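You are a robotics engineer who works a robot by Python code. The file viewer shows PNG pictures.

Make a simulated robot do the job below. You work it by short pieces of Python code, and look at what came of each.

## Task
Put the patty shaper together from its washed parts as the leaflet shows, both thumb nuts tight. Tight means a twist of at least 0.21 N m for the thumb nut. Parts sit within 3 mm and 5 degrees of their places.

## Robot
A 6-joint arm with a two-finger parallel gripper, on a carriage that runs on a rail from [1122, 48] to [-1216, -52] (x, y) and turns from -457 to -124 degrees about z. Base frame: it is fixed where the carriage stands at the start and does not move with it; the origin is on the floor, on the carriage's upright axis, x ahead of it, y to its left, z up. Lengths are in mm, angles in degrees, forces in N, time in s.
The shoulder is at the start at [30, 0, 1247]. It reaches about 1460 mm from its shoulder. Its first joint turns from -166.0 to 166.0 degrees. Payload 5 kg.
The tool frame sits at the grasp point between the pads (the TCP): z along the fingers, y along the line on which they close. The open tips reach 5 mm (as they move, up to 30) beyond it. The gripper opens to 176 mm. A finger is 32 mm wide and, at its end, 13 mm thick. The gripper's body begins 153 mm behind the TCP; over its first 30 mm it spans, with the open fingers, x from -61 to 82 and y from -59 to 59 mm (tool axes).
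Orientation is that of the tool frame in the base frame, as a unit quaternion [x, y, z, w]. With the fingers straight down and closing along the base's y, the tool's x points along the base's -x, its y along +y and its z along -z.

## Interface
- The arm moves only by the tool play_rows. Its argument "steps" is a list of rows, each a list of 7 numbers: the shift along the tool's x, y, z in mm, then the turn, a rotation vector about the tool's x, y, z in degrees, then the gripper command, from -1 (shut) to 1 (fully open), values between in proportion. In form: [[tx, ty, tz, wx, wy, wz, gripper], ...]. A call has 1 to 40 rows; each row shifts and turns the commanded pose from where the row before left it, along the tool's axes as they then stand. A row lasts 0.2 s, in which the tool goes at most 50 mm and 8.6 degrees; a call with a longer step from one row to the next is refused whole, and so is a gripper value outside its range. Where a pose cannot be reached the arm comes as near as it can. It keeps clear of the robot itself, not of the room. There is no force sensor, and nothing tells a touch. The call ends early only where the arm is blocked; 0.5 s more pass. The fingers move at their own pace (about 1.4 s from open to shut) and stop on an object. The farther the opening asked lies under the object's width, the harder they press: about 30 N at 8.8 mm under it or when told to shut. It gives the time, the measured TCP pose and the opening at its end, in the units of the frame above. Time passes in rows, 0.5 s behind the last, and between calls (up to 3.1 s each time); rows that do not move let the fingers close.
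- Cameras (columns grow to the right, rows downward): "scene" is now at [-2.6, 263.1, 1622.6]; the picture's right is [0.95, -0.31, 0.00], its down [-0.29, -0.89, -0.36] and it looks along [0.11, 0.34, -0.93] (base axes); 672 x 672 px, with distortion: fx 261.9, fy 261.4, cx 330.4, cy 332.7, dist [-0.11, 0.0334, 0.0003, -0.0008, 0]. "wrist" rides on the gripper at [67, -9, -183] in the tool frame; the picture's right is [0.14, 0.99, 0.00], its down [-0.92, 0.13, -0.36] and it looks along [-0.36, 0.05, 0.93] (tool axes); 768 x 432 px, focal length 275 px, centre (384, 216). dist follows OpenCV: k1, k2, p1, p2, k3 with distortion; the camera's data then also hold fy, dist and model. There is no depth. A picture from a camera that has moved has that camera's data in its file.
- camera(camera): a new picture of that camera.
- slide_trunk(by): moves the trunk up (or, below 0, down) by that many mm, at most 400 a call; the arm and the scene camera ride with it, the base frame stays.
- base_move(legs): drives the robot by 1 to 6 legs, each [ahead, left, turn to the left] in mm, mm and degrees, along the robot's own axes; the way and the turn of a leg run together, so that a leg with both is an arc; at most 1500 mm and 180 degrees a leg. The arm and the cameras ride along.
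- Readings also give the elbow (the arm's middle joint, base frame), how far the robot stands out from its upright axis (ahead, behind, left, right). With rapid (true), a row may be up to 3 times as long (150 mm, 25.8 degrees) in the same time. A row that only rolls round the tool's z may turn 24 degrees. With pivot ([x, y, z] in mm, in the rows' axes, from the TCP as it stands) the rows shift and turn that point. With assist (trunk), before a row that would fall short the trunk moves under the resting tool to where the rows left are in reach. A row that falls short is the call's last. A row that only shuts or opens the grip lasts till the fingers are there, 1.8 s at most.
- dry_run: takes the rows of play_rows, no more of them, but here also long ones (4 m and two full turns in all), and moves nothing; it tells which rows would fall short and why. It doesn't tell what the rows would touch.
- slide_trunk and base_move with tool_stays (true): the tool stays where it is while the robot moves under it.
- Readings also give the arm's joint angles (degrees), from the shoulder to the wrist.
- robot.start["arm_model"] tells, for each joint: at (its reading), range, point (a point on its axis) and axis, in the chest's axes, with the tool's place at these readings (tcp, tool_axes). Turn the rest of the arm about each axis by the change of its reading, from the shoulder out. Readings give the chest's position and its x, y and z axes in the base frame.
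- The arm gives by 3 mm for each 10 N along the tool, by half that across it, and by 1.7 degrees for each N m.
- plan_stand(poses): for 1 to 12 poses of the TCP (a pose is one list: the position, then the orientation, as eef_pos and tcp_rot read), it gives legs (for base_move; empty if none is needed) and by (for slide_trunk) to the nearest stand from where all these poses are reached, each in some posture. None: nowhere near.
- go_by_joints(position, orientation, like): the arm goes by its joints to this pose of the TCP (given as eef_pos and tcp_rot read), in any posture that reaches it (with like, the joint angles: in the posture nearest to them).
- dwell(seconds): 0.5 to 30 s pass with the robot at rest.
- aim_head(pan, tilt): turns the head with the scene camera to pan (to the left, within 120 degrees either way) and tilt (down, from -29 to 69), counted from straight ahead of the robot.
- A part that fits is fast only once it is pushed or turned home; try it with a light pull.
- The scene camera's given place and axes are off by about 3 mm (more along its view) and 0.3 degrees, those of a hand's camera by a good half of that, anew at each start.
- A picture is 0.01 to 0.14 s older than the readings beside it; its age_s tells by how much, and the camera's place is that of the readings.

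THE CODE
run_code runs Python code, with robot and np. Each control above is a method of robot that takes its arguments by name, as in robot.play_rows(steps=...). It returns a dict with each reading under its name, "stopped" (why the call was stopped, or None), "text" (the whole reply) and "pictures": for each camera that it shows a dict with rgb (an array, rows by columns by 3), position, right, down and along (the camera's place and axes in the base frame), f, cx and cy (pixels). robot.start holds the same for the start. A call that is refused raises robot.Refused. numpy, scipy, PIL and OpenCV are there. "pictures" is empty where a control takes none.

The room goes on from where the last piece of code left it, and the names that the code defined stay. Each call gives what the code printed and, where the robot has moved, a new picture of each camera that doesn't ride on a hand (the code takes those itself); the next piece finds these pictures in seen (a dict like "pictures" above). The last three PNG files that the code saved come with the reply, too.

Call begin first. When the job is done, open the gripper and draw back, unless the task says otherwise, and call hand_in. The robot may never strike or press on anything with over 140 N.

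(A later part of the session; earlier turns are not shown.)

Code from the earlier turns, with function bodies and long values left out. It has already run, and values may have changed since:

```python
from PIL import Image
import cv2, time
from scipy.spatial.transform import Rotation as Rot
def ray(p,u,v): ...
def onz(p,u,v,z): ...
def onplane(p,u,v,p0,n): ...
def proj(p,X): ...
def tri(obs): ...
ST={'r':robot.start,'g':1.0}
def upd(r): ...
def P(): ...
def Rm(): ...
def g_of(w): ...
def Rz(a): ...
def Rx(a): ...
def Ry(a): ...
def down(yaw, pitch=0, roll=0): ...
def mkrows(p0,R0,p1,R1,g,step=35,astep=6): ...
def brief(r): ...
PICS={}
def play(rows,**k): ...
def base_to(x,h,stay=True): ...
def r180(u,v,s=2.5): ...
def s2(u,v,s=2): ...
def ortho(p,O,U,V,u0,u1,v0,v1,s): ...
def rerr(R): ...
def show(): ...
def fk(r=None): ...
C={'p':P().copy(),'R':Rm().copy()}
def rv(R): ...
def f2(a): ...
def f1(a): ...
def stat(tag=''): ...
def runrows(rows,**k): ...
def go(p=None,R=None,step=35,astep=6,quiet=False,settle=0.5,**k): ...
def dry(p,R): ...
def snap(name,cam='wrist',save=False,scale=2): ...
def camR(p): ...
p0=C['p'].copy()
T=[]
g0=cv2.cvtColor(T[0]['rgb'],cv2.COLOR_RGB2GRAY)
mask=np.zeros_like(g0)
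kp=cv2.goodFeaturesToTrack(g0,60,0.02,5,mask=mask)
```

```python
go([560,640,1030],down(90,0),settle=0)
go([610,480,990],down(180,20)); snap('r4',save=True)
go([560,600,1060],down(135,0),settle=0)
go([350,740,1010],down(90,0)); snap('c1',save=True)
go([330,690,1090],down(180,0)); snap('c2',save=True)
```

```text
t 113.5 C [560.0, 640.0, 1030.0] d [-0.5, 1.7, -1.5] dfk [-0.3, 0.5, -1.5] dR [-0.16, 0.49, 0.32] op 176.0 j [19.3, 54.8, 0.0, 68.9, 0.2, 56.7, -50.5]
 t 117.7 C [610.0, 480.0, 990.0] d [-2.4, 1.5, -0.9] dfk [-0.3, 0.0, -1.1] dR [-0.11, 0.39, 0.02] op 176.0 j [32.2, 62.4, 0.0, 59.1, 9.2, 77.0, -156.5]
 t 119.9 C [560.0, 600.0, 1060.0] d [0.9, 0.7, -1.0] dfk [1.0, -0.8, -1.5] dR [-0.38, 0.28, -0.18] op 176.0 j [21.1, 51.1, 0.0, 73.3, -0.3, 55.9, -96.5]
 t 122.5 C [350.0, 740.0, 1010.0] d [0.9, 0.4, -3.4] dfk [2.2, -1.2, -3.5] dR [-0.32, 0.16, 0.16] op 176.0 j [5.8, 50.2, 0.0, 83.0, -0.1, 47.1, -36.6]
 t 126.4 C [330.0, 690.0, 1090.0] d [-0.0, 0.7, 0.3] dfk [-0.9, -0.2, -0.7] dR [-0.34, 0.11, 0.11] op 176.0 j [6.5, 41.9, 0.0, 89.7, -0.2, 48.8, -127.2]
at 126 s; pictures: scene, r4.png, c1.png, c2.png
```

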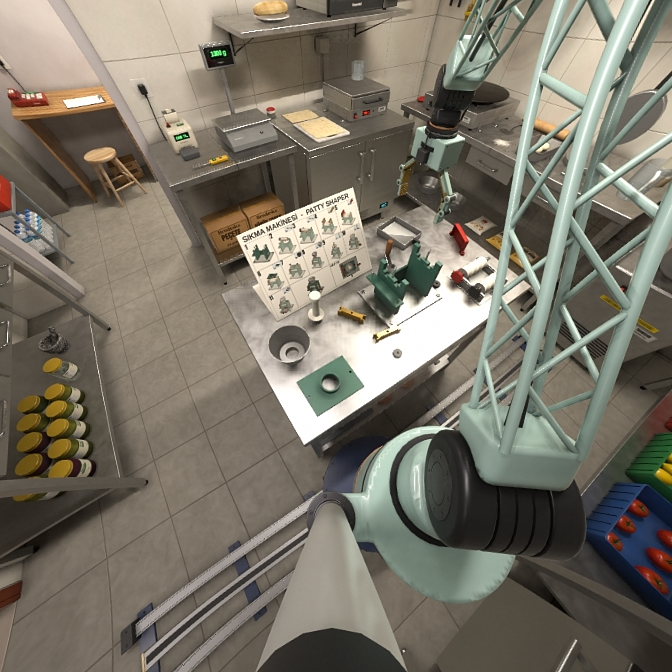

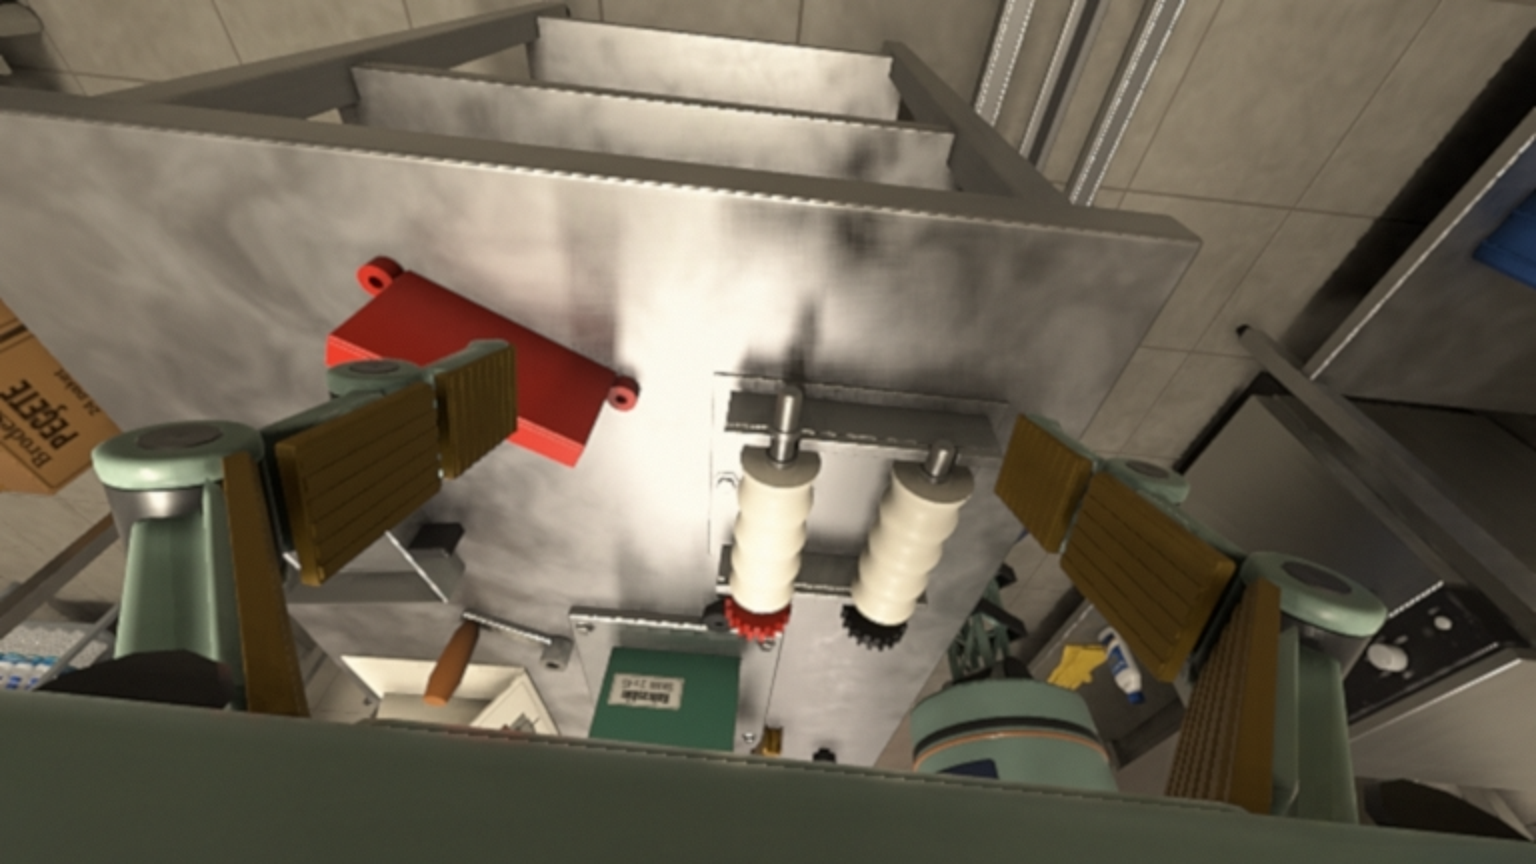

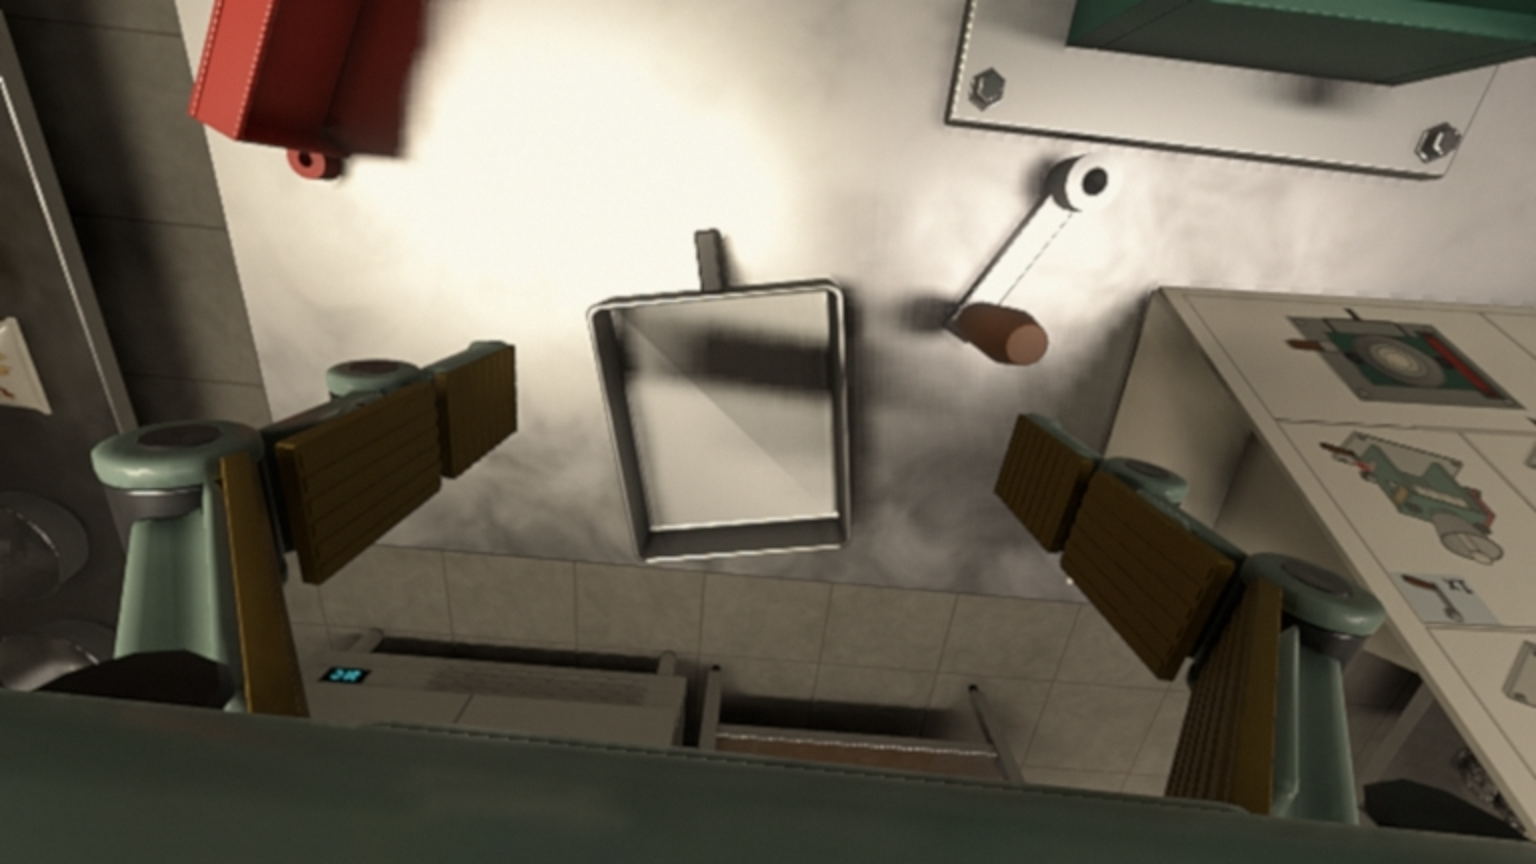

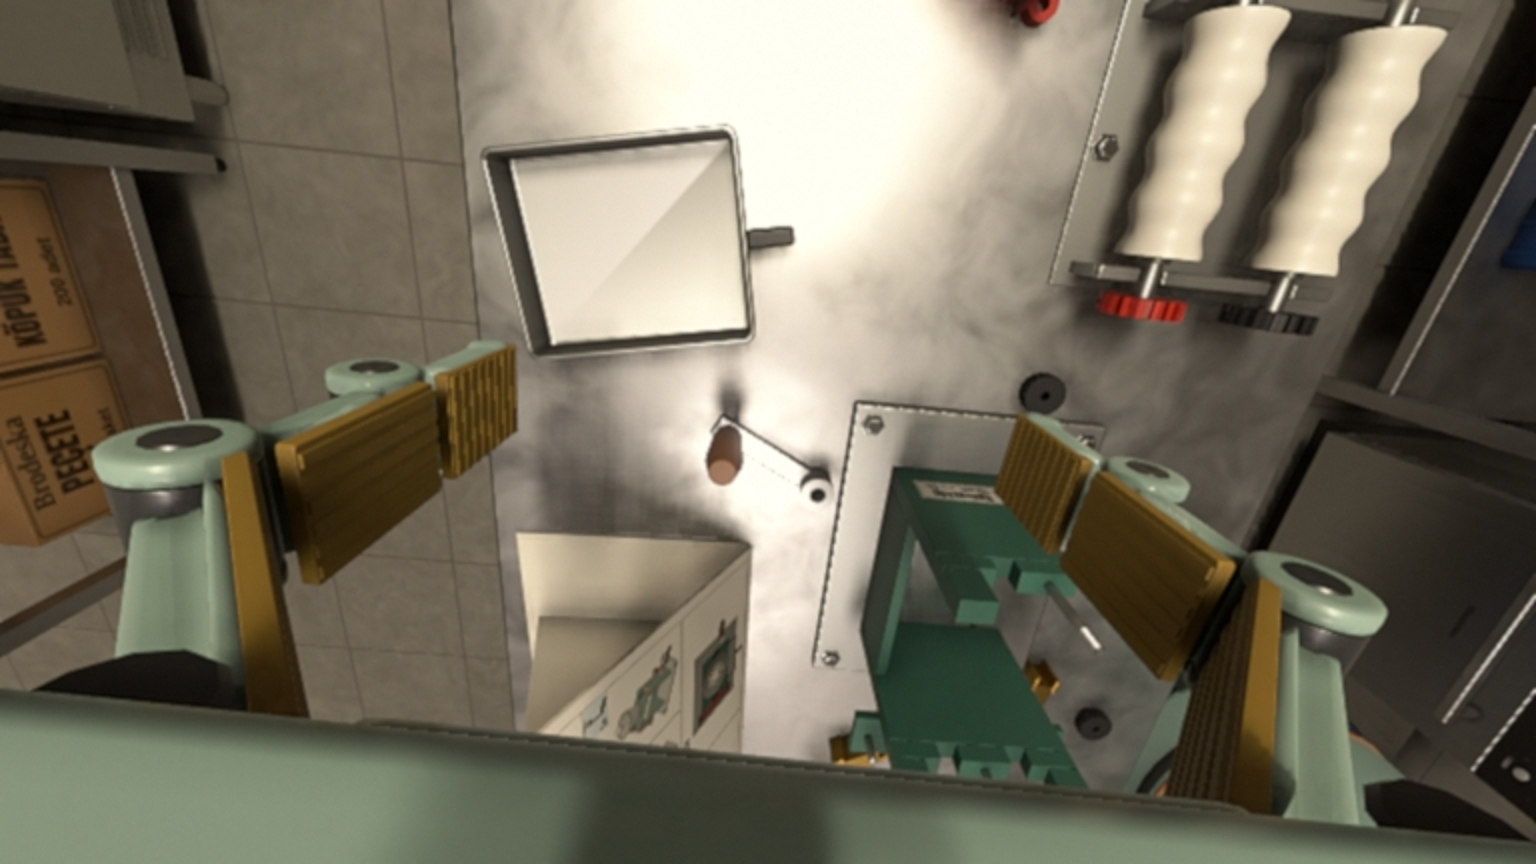

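```python
names=[k for k in PICS]
Rs=[PICS[k]['R'].T@camR(PICS[k]) for k in names if k not in('a1','a2','l0','l1')]
RC0=Rot.from_matrix(np.array(Rs)).mean().as_matrix()
TC0=np.mean([PICS[k]['R'].T@(PICS[k]['position']-PICS[k]['tcp']) for k in names],0)
print(np.round(RC0,4).tolist(),f2(TC0)); print(f2(np.std([rv(R@RC0.T) for R in Rs],0)))
def ortho3(M):
    u,s,vt=np.linalg.svd(M); return u@vt
def toolpose(p):
    R=ortho3(camR(p))@RC0.T
    a=[p['tcp'],p['position']-R@TC0]; w=[1,1]
    if 'fk' in p: a.append(p['fk']); w.append(.5)
    return np.average(a,0,w),R
# mask of the gripper
MASK=np.full((432,768),255,np.uint8)
cv2.fillPoly(MASK,[np.array([[0,330],[35,310],[40,205],[160,172],[262,165],[264,222],[165,298],[160,352],[575,385],[575,345],[492,250],[505,200],[600,222],[700,295],[768,385],[768,432],[0,432]])],0)
sift=cv2.SIFT_create(contrastThreshold=0.015)
def feats(p):
    if 'kp' not in p:
        g=cv2.cvtColor(p['rgb'],cv2.COLOR_RGB2GRAY); k,d=sift.detectAndCompute(g,MASK)
        p['kp']=np.array([a.pt for a in k])-0.25; d=d/d.sum(1,keepdims=True); p['de']=np.sqrt(d).astype(np.float32); p['ks']=np.array([a.size for a in k])
    return p['kp'],p['de']
use=['a2','l0','l1','t0','f2','f3','f4','r1','r2','r3','r4','c1','c2']
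bf=cv2.BFMatcher()
M=[]
for i,a in enumerate(use):
    for b in use[i+1:]:
        ka,da=feats(PICS[a]);kb,db=feats(PICS[b]); n=0
        for m,m2 in bf.knnMatch(da,db,k=2):
            if m.distance<0.75*m2.distance and PICS[a]['ks'][m.queryIdx]<12:
                X,e=tri([(PICS[a],*ka[m.queryIdx]),(PICS[b],*kb[m.trainIdx])])
                za=(X-PICS[a]['position'])@PICS[a]['along']; zb=(X-PICS[b]['position'])@PICS[b]['along']
                if za>100 and zb>100 and max(e)<2.5+0.005*za: M.append((a,b,ka[m.queryIdx],kb[m.trainIdx],X)); n+=1
        if n>5: print(a,b,n,end='; ')
print(len(M))
```

```text
[[0.1385, -0.923, -0.3591], [0.9904, 0.1292, 0.0501], [0.0001, -0.3626, 0.932]] [66.99, -9.0, -184.12]
[0.07, 0.07, 0.06]
a2 l0 455; a2 l1 438; a2 t0 81; a2 f2 72; a2 f3 143; a2 f4 34; l0 l1 588; l0 t0 58; l0 f2 79; l0 f3 119; l0 f4 16; l0 c1 6; l1 t0 59; l1 f2 91; l1 f3 90; l1 f4 12; t0 f2 85; t0 f3 83; t0 f4 54; t0 c1 11; f2 f3 39; f2 f4 22; f2 r2 17; f2 c1 14; f3 f4 17; f3 r2 10; f4 r4 10; f4 c2 11; r1 r2 25; r2 r3 39; r4 c2 32; c1 c2 42; 2891
at 126 s; pictures: none, as the robot has not moved
```

```python
from scipy.optimize import least_squares
rng=np.random.default_rng(0)
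from collections import defaultdict
G=defaultdict(list)
for m in M: G[(m[0],m[1])].append(m)
MM=[]
for k,v in G.items():
    if len(v)>=4:
        idx=rng.permutation(len(v))[:70]; MM+=[v[i] for i in idx]
ia=np.array([use.index(m[0]) for m in MM]); ib=np.array([use.index(m[1]) for m in MM])
ua=np.array([m[2] for m in MM]); ub=np.array([m[3] for m in MM]); XM=np.array([m[4] for m in MM])
TP=[toolpose(PICS[k]) for k in use]
def cams(x):
    Rc=RC0@Rot.from_rotvec(np.radians(x[3:6])).as_matrix(); tc=TC0+x[:3]
    o=[];R=[]
    for i,(p,Rt) in enumerate(TP):
        d=x[10+6*i:16+6*i]; Rt=Rot.from_rotvec(np.radians(d[3:])).as_matrix()@Rt
        o.append(p+d[:3]+Rt@tc); R.append(Rt@Rc)
    return np.array(o),np.array(R)
def res(x,free):
    o,R=cams(x); f=275.4+x[6]; c=np.array([383.5+x[7],215.5+x[8]])
    def dd(u,i):
        q=(u-c)/f; q=q*(1+x[9]*(q**2).sum(1,keepdims=True))
        d=np.einsum('nij,nj->ni',R[i],np.c_[q,np.ones(len(u))]); return d/np.linalg.norm(d,axis=1,keepdims=True)
    da,db=dd(ua,ia),dd(ub,ib); n=np.cross(da,db); n/=np.linalg.norm(n,axis=1,keepdims=True)
    e=((o[ia]-o[ib])*n).sum(1)/np.hypot(np.linalg.norm(XM-o[ia],axis=1),np.linalg.norm(XM-o[ib],axis=1))*f/0.35
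    e=np.sign(e)*np.sqrt(4*np.log1p(e*e/4))
    pr=np.r_[x[:3]/2,x[3:6]/0.2,x[6:10]/free,(x[10:].reshape(-1,6)/[.4,.4,.4,.05,.05,.05]).ravel()]
    return np.r_[e,pr]
for free in ([1e-3,1e-3,1e-3,1e-6],[3,2,2,0.02]):
    s=least_squares(res,np.zeros(10+6*len(use)),args=(np.array(free),))
    sd=np.sqrt(np.diag(np.linalg.inv(s.jac.T@s.jac)))
    print(s.cost,np.round(s.x[:10],3).tolist(),f2(sd[:10]),np.median(abs(s.fun[:len(MM)]))*.35)
    for k,d in zip(use,s.x[10:].reshape(-1,6)): print(k,f2(d),end=' ')
    print()
    if free[0]<1: s_fix=s
```

```text
689.736995954661 [0.329, 0.453, 1.652, 0.129, -0.015, -0.094, -0.0, -0.0, 0.0, 0.0] [0.3, 0.23, 0.61, 0.03, 0.03, 0.04, 0.0, 0.0, 0.0, 0.0] 0.11609144837272468
a2 [0.37, 0.08, -0.3, -0.05, -0.09, -0.03] l0 [-0.22, 0.59, -0.45, -0.1, 0.04, 0.12] l1 [0.27, -0.42, 0.05, 0.01, 0.03, -0.08] t0 [-0.43, -0.58, 0.37, 0.05, 0.05, -0.01] f2 [-0.23, 0.13, 0.06, 0.11, -0.03, 0.02] f3 [0.25, 0.4, 0.62, -0.02, 0.02, -0.0] f4 [0.13, -0.15, -0.16, 0.05, 0.03, -0.03] r1 [-0.01, -0.02, -0.1, 0.01, -0.02, 0.04] r2 [0.13, -0.16, 0.07, -0.07, 0.04, -0.03] r3 [-0.03, 0.1, 0.08, 0.02, -0.03, -0.04] r4 [0.01, 0.04, 0.04, 0.02, 0.0, -0.02] c1 [0.16, 0.11, -0.3, 0.0, -0.02, 0.0] c2 [-0.36, -0.26, 0.2, -0.0, 0.02, 0.06] 
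680.2400077802795 [-0.42, 0.911, 2.295, 0.032, -0.04, -0.091, -1.061, 0.113, 0.783, 0.001] [0.35, 0.29, 0.72, 0.05, 0.04, 0.04, 0.32, 0.25, 0.35, 0.0] 0.11851117604518614
a2 [0.28, 0.02, -0.12, 0.0, -0.09, -0.02] l0 [-0.1, 0.48, -0.26, -0.07, 0.04, 0.11] l1 [0.09, -0.54, 0.22, 0.03, 0.03, -0.06] t0 [-0.33, -0.56, 0.2, 0.04, 0.04, -0.02] f2 [-0.32, 0.23, 0.08, 0.09, -0.01, 0.03] f3 [0.29, 0.72, 0.49, -0.03, -0.01, -0.0] f4 [0.13, -0.06, -0.29, 0.04, 0.01, -0.01] r1 [-0.02, -0.12, -0.15, 0.0, -0.02, 0.04] r2 [0.15, -0.18, 0.08, -0.08, 0.04, -0.04] r3 [-0.05, 0.14, 0.13, 0.03, -0.05, -0.03] r4 [-0.01, -0.0, 0.04, -0.0, 0.0, -0.02] c1 [0.25, -0.02, -0.38, -0.03, -0.0, -0.02] c2 [-0.31, -0.24, 0.15, 0.0, 0.02, 0.05]
at 126 s; pictures: none, as the robot has not moved
```

```python
xf=s_fix.x
RC=RC0@Rot.from_rotvec(np.radians(xf[3:6])).as_matrix(); TC=TC0+xf[:3]
def mkcam(rgb,o,R): return dict(rgb=rgb,position=np.array(o),right=R[:,0],down=R[:,1],along=R[:,2],f=275.4,cx=383.5,cy=215.5)
K={}
def cal(name,d=None):
    p=PICS[name]; t,R=toolpose(p)
    if d is not None: t=t+d[:3]; R=Rot.from_rotvec(np.radians(d[3:])).as_matrix()@R
    c=mkcam(p['rgb'],t+R@TC,R@RC); c['t']=t; c['R']=R; K[name]=c; return c
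for k in PICS: cal(k)
for k,d in zip(use,xf[10:].reshape(-1,6)): cal(k,d)
def T2(*obs,s=2):
    return tri([(K[k],*s2(u,v,s)) for k,u,v in obs])
def pt(nm,*obs,s=2):
    X,e=T2(*obs,s=s); print(nm,f1(X),e); return X
sl=pt('studL',('f2',750,176),('f4',782,540),('f3',974,377),('f1',961,325))
sr=pt('studR',('f2',726,519),('f4',830,211),('f3',590,337),('f1',607,289))
pt('pinF',('f2',604,76),('f3',1048,144))
pt('pinB',('f2',919,111),('f3',950,403))
pt('postLF out-front',('f2',583,130),('f4',898,530),('f3',1038,197))
pt('postLB out-back',('f2',922,167),('f4',663,508),('f3',940,452))
pt('postRF out-front',('f2',607,495),('f4',994,199),('f3',567,144))
pt('postRB out-back',('f2',850,514),('f4',661,163),('f3',604,420))
pt('nut',('f1',567,237),('f3',539,102),('f4',897,15),('c2',1044,395))
pt('nut2',('f1',1043,70),('f4',980,497))
pt('plate RB',('f4',653,37),('c1',946,121),('c2',856,402))
pt('crankhub',('f2',910,362),('f4',619,172),('c1',1095,181),('c2',817,494))
pt('cranktop',('f3',640,466),('f4',433,82),('c1',1027,343),('c2',722,470))
pt('table corner',('r1',502,16),('r2',548,484),('r4',1200,242))
```

```text
studL [89.1, 514.7, 1071.4] [0.6, 0.6, 0.5, 0.6]
studR [233.0, 520.8, 1069.8] [1.2, 0.6, 0.7, 1.0]
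pinF [67.7, 448.7, 1001.1] [0.0, 0.0]
pinB [62.3, 577.0, 1003.6] [0.1, 0.1]
postLF out-front [85.0, 454.9, 1049.9] [0.5, 0.8, 0.7]
postLB out-back [79.3, 573.2, 1048.9] [0.4, 0.9, 1.3]
postRF out-front [241.8, 461.3, 1050.4] [0.1, 0.3, 0.4]
postRB out-back [237.0, 580.7, 1048.5] [0.7, 0.7, 0.6]
nut [308.1, 486.2, 897.2] [0.4, 0.2, 0.6, 0.1]
nut2 [2.7, 334.0, 894.3] [0.2, 0.2]
plate RB [281.0, 616.3, 887.3] [0.4, 0.1, 0.3]
crankhub [209.9, 633.3, 902.7] [0.8, 1.8, 1.1, 0.7]
cranktop [244.5, 706.0, 955.7] [0.7, 1.1, 1.1, 0.7]
table corner [659.2, 290.8, 880.4] [1.4, 2.0, 1.1]
at 126 s; pictures: none, as the robot has not moved
```

```python
from PIL import ImageDraw
FO=np.array([161.0,517.7,880.]); FY=2.42; FR=Rz(FY)
def W(q): return FO+np.array(q,float)@FR.T
def Lc(X): return (np.array(X,float)-FO)@FR
def gview(p,O,U,V,u0,u1,v0,v1,s=8,grid=10,gamma=0.7,label=''):
    a=ortho(p,O,U,V,u0,u1,v0,v1,s); a=(255*(a/255.)**gamma).astype(np.uint8)
    im=Image.fromarray(a); d=ImageDraw.Draw(im,'RGBA')
    for u in np.arange(np.ceil(u0/grid)*grid,u1,grid):
        x=(u-u0)*s; d.line([(x,0),(x,im.height)],fill=(0,255,255,70) if u else (255,0,255,120)); d.text((x+2,2),'%g'%u,fill=(255,255,0,255),stroke_width=1,stroke_fill=(0,0,0))
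    for v in np.arange(np.ceil(v0/grid)*grid,v1,grid):
        y=(v1-v)*s; d.line([(0,y),(im.width,y)],fill=(0,255,255,70) if v else (255,0,255,120)); d.text((2,y+2),'%g'%v,fill=(255,255,0,255),stroke_width=1,stroke_fill=(0,0,0))
    if label: d.text((30,18),label,fill=(255,255,255,255),stroke_width=1,stroke_fill=(0,0,0))
    return im
def cat(ims,name,vert=False):
    if vert:
        o=Image.new('RGB',(max(i.width for i in ims),sum(i.height+4 for i in ims))); y=0
        for i in ims: o.paste(i,(0,y)); y+=i.height+4
    else:
        o=Image.new('RGB',(sum(i.width+4 for i in ims),max(i.height for i in ims))); x=0
        for i in ims: o.paste(i,(x,0)); x+=i.width+4
    if name: o.save(name+'.png')
    return o
EX,EY,EZ=FR.T
cat([gview(K['f2'],W([65,0,0]),EY,EZ,-75,75,110,200,8,label='f2 right wall inner'),gview(K['f4'],W([-65,0,0]),EY,EZ,-75,75,110,200,8,label='f4 left wall inner')],'g1',True)
cat([gview(K['f2'],W([0,0,169.5]),EX,EY,-100,-50,-70,70,7,label='f2 z169.5'),gview(K['f4'],W([0,0,169.5]),EX,EY,50,100,-70,70,7,label='f4 z169.5'),gview(K['f2'],W([0,0,150]),EX,EY,-100,-50,-70,70,7,label='f2 z150'),gview(K['f4'],W([0,0,150]),EX,EY,50,100,-70,70,7,label='f4 z150')],'g2')
```

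```text
at 126 s; pictures: g1.png, g2.png
```

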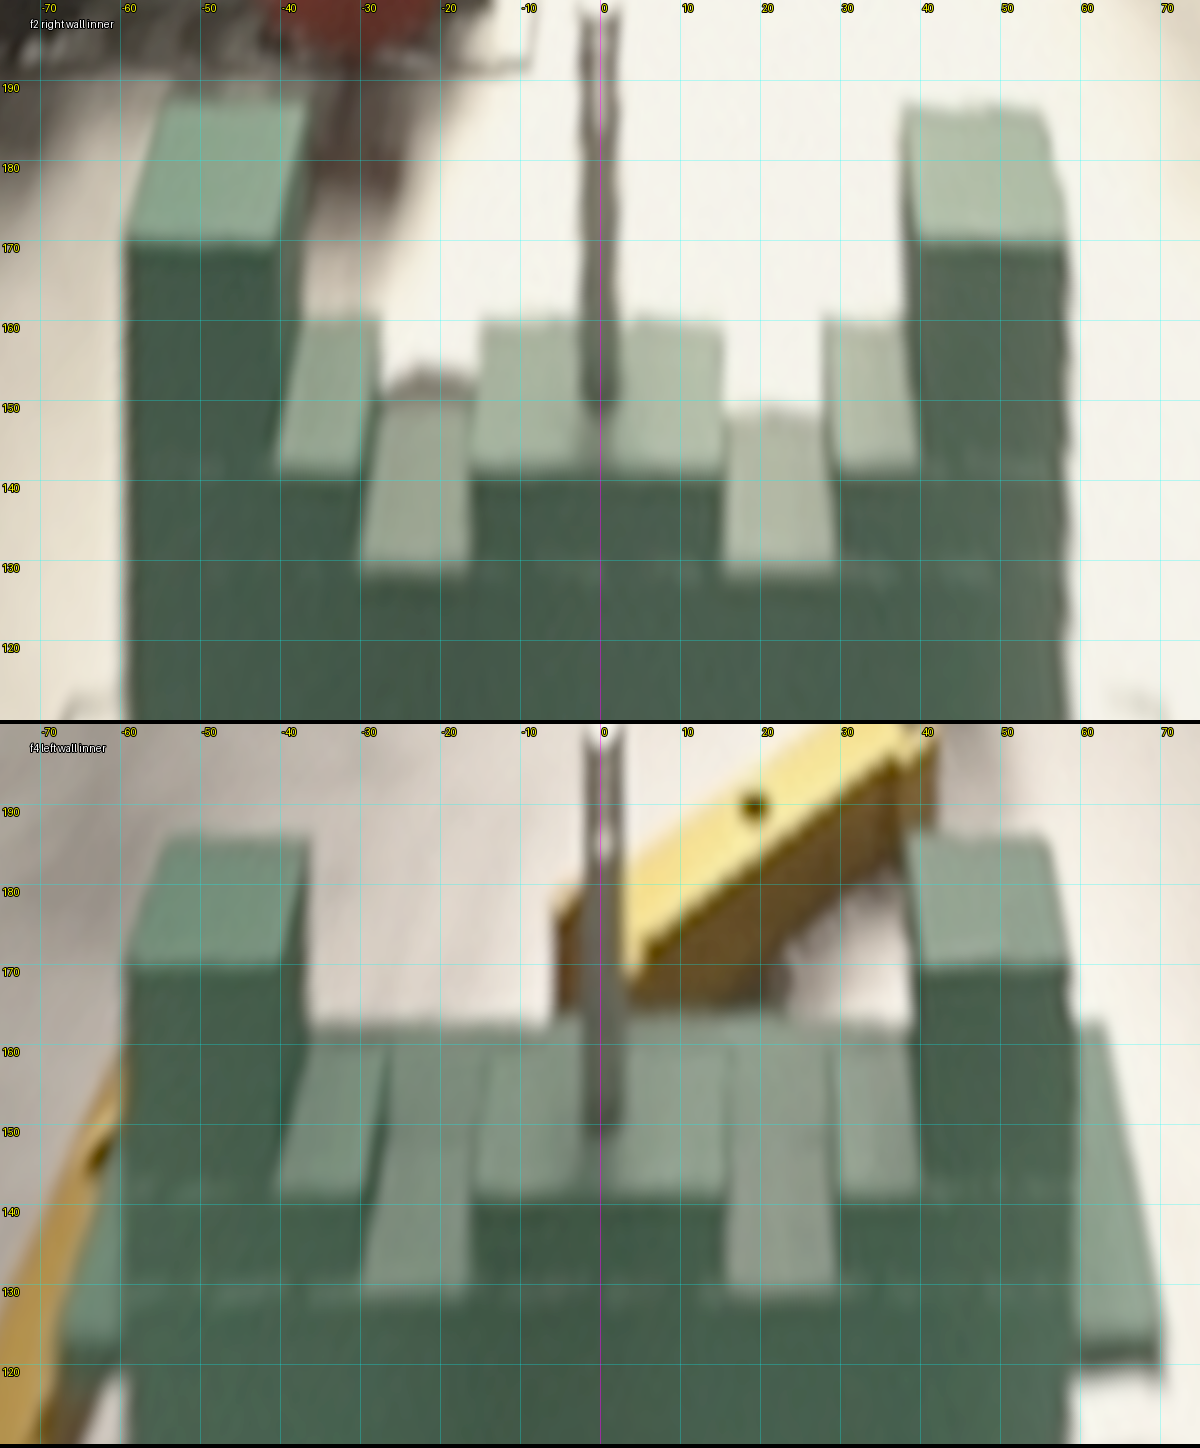

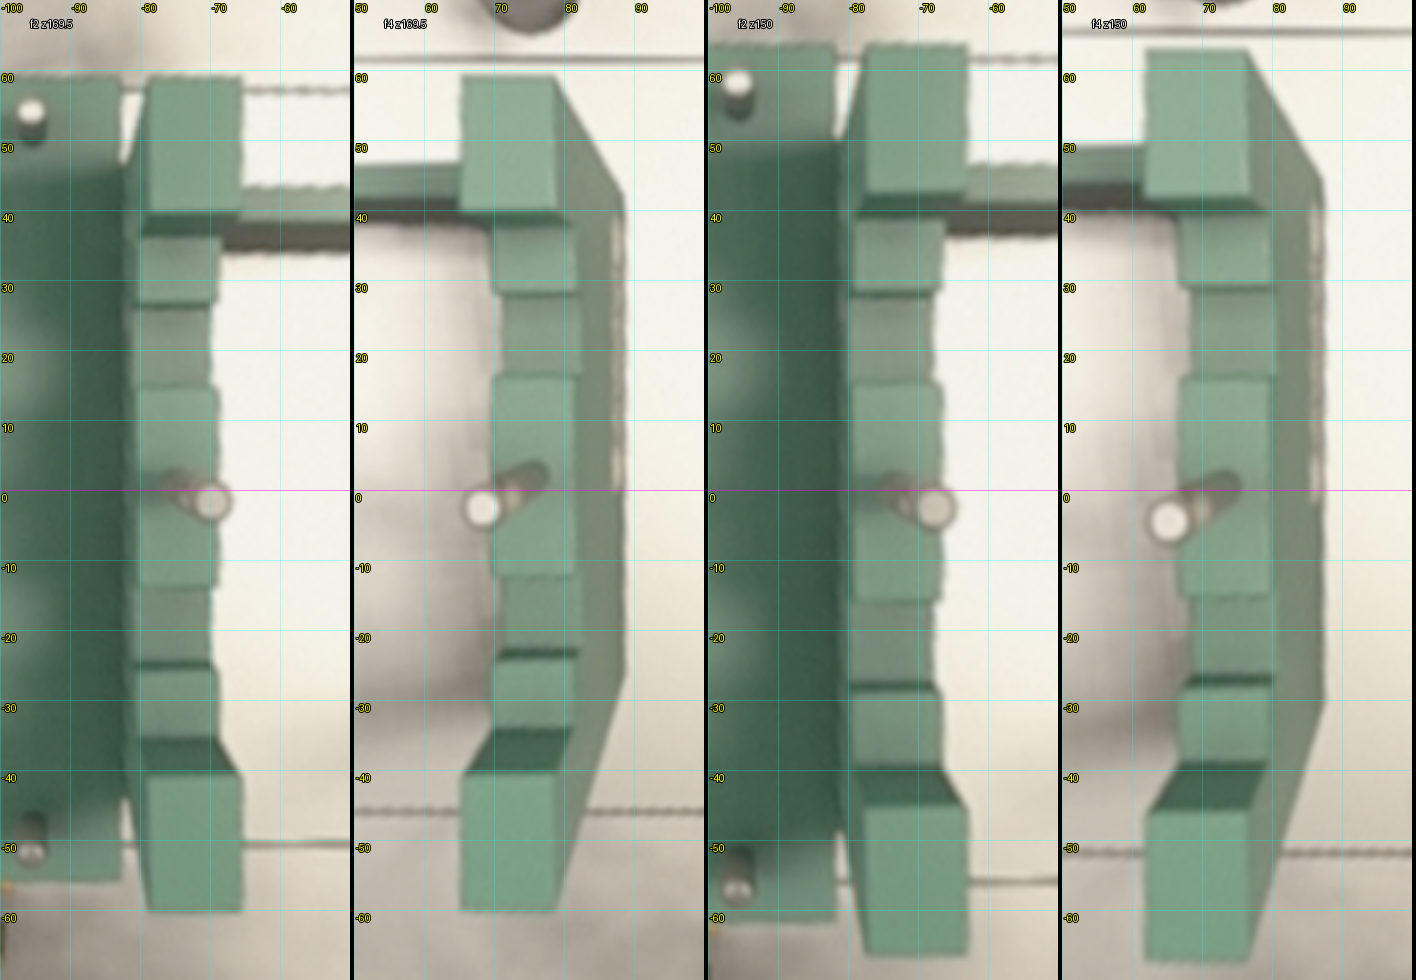

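```python
FO=W([-0.1,-0.35,0])
a=pt('drive tip',('r1',624,387),('r2',818,445),('r3',418,299),('r4',791,392))
b=pt('idle tip',('r1',679,228),('r2',676,395),('r3',213,227),('r4',946,447))
print(Lc(a),Lc(b))
z=a[2]-880
cat([gview(K[k],W([0,0,z]),EX,EY,225,430,-195,-45,4.6,label=k) for k in('r1','r2')],'g1',True)
cat([gview(K[k],W([0,0,z]),EX,EY,225,430,-195,-45,4.6,label=k) for k in('c2','f1')],'g2',True)
```

```text
drive tip [573.4, 468.1, 920.7] [0.7, 0.4, 0.3, 0.7]
idle tip [552.0, 382.8, 921.6] [0.9, 0.6, 0.1, 0.8]
[410.1 -66.6  40.7] [ 385.  -150.9   41.6]
at 126 s; pictures: g1.png, g2.png
```

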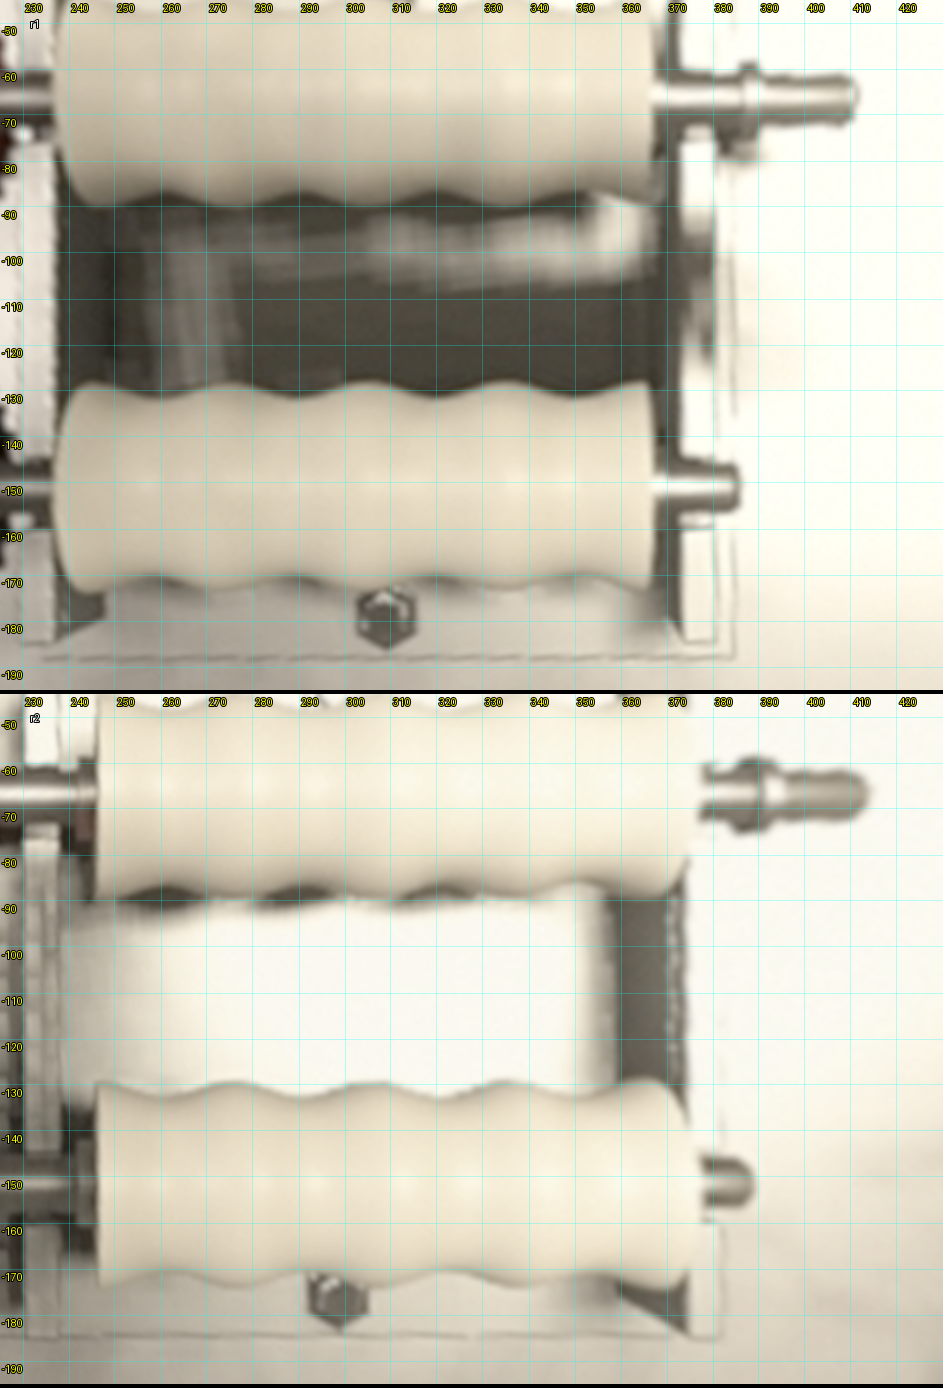

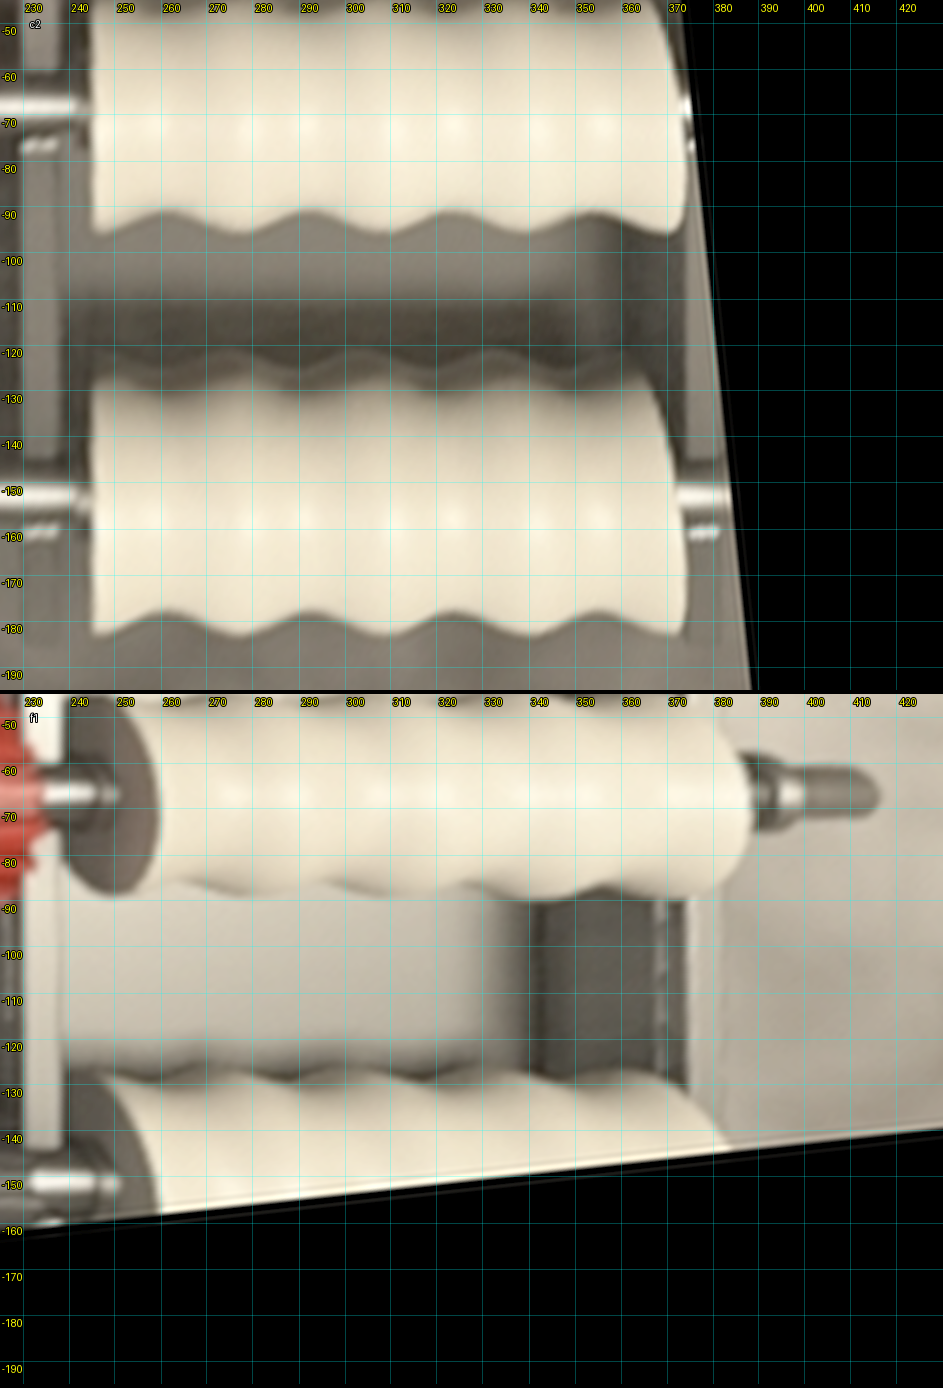

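```python
def grip(w,n=1,quiet=False):
    ST['g']=g_of(w); r=runrows([[0,0,0,0,0,0,ST['g']]]*n)
    if not quiet: print('grip',w,'->',r['opening'],'t',r['clock'])
    return r
def look(name,save=False,scale=2):
    snap(name,save=save,scale=scale); return cal(name)
go(W([290,-120,180]),down(FY,0))
ims=[]
for w in (120,80,60,44,28,14,0):
    grip(w); upd(robot.dwell(seconds=0.5)); print(ST['r']['opening']); c=look('g%d'%w)
    ims.append(Image.fromarray(c['rgb']).crop((234,120,534,400)).resize((750,700),Image.BICUBIC))
cat([cat(ims[0:2],None),cat(ims[2:4],None)],'g1',True); cat([cat(ims[4:6],None),cat(ims[6:7],None)],'g2',True)
```

```text
t 133.4 C [455.7, 409.7, 1060.0] d [-1.2, 1.5, -3.6] dfk [0.3, -0.2, -3.2] dR [-0.0, 0.11, 0.1] op 176.0 j [27.7, 37.4, 0.0, 105.2, 0.1, 37.5, 28.9]
grip 120 -> 119.9 t 134.4
119.9
grip 80 -> 79.9 t 135.7
79.9
grip 60 -> 60.1 t 137.0
60.1
grip 44 -> 43.9 t 138.2
43.9
grip 28 -> 27.8 t 139.2
27.8
grip 14 -> 14.1 t 140.5
14.1
grip 0 -> 0.0 t 141.6
0.0
at 142 s; pictures: scene, g1.png, g2.png
```

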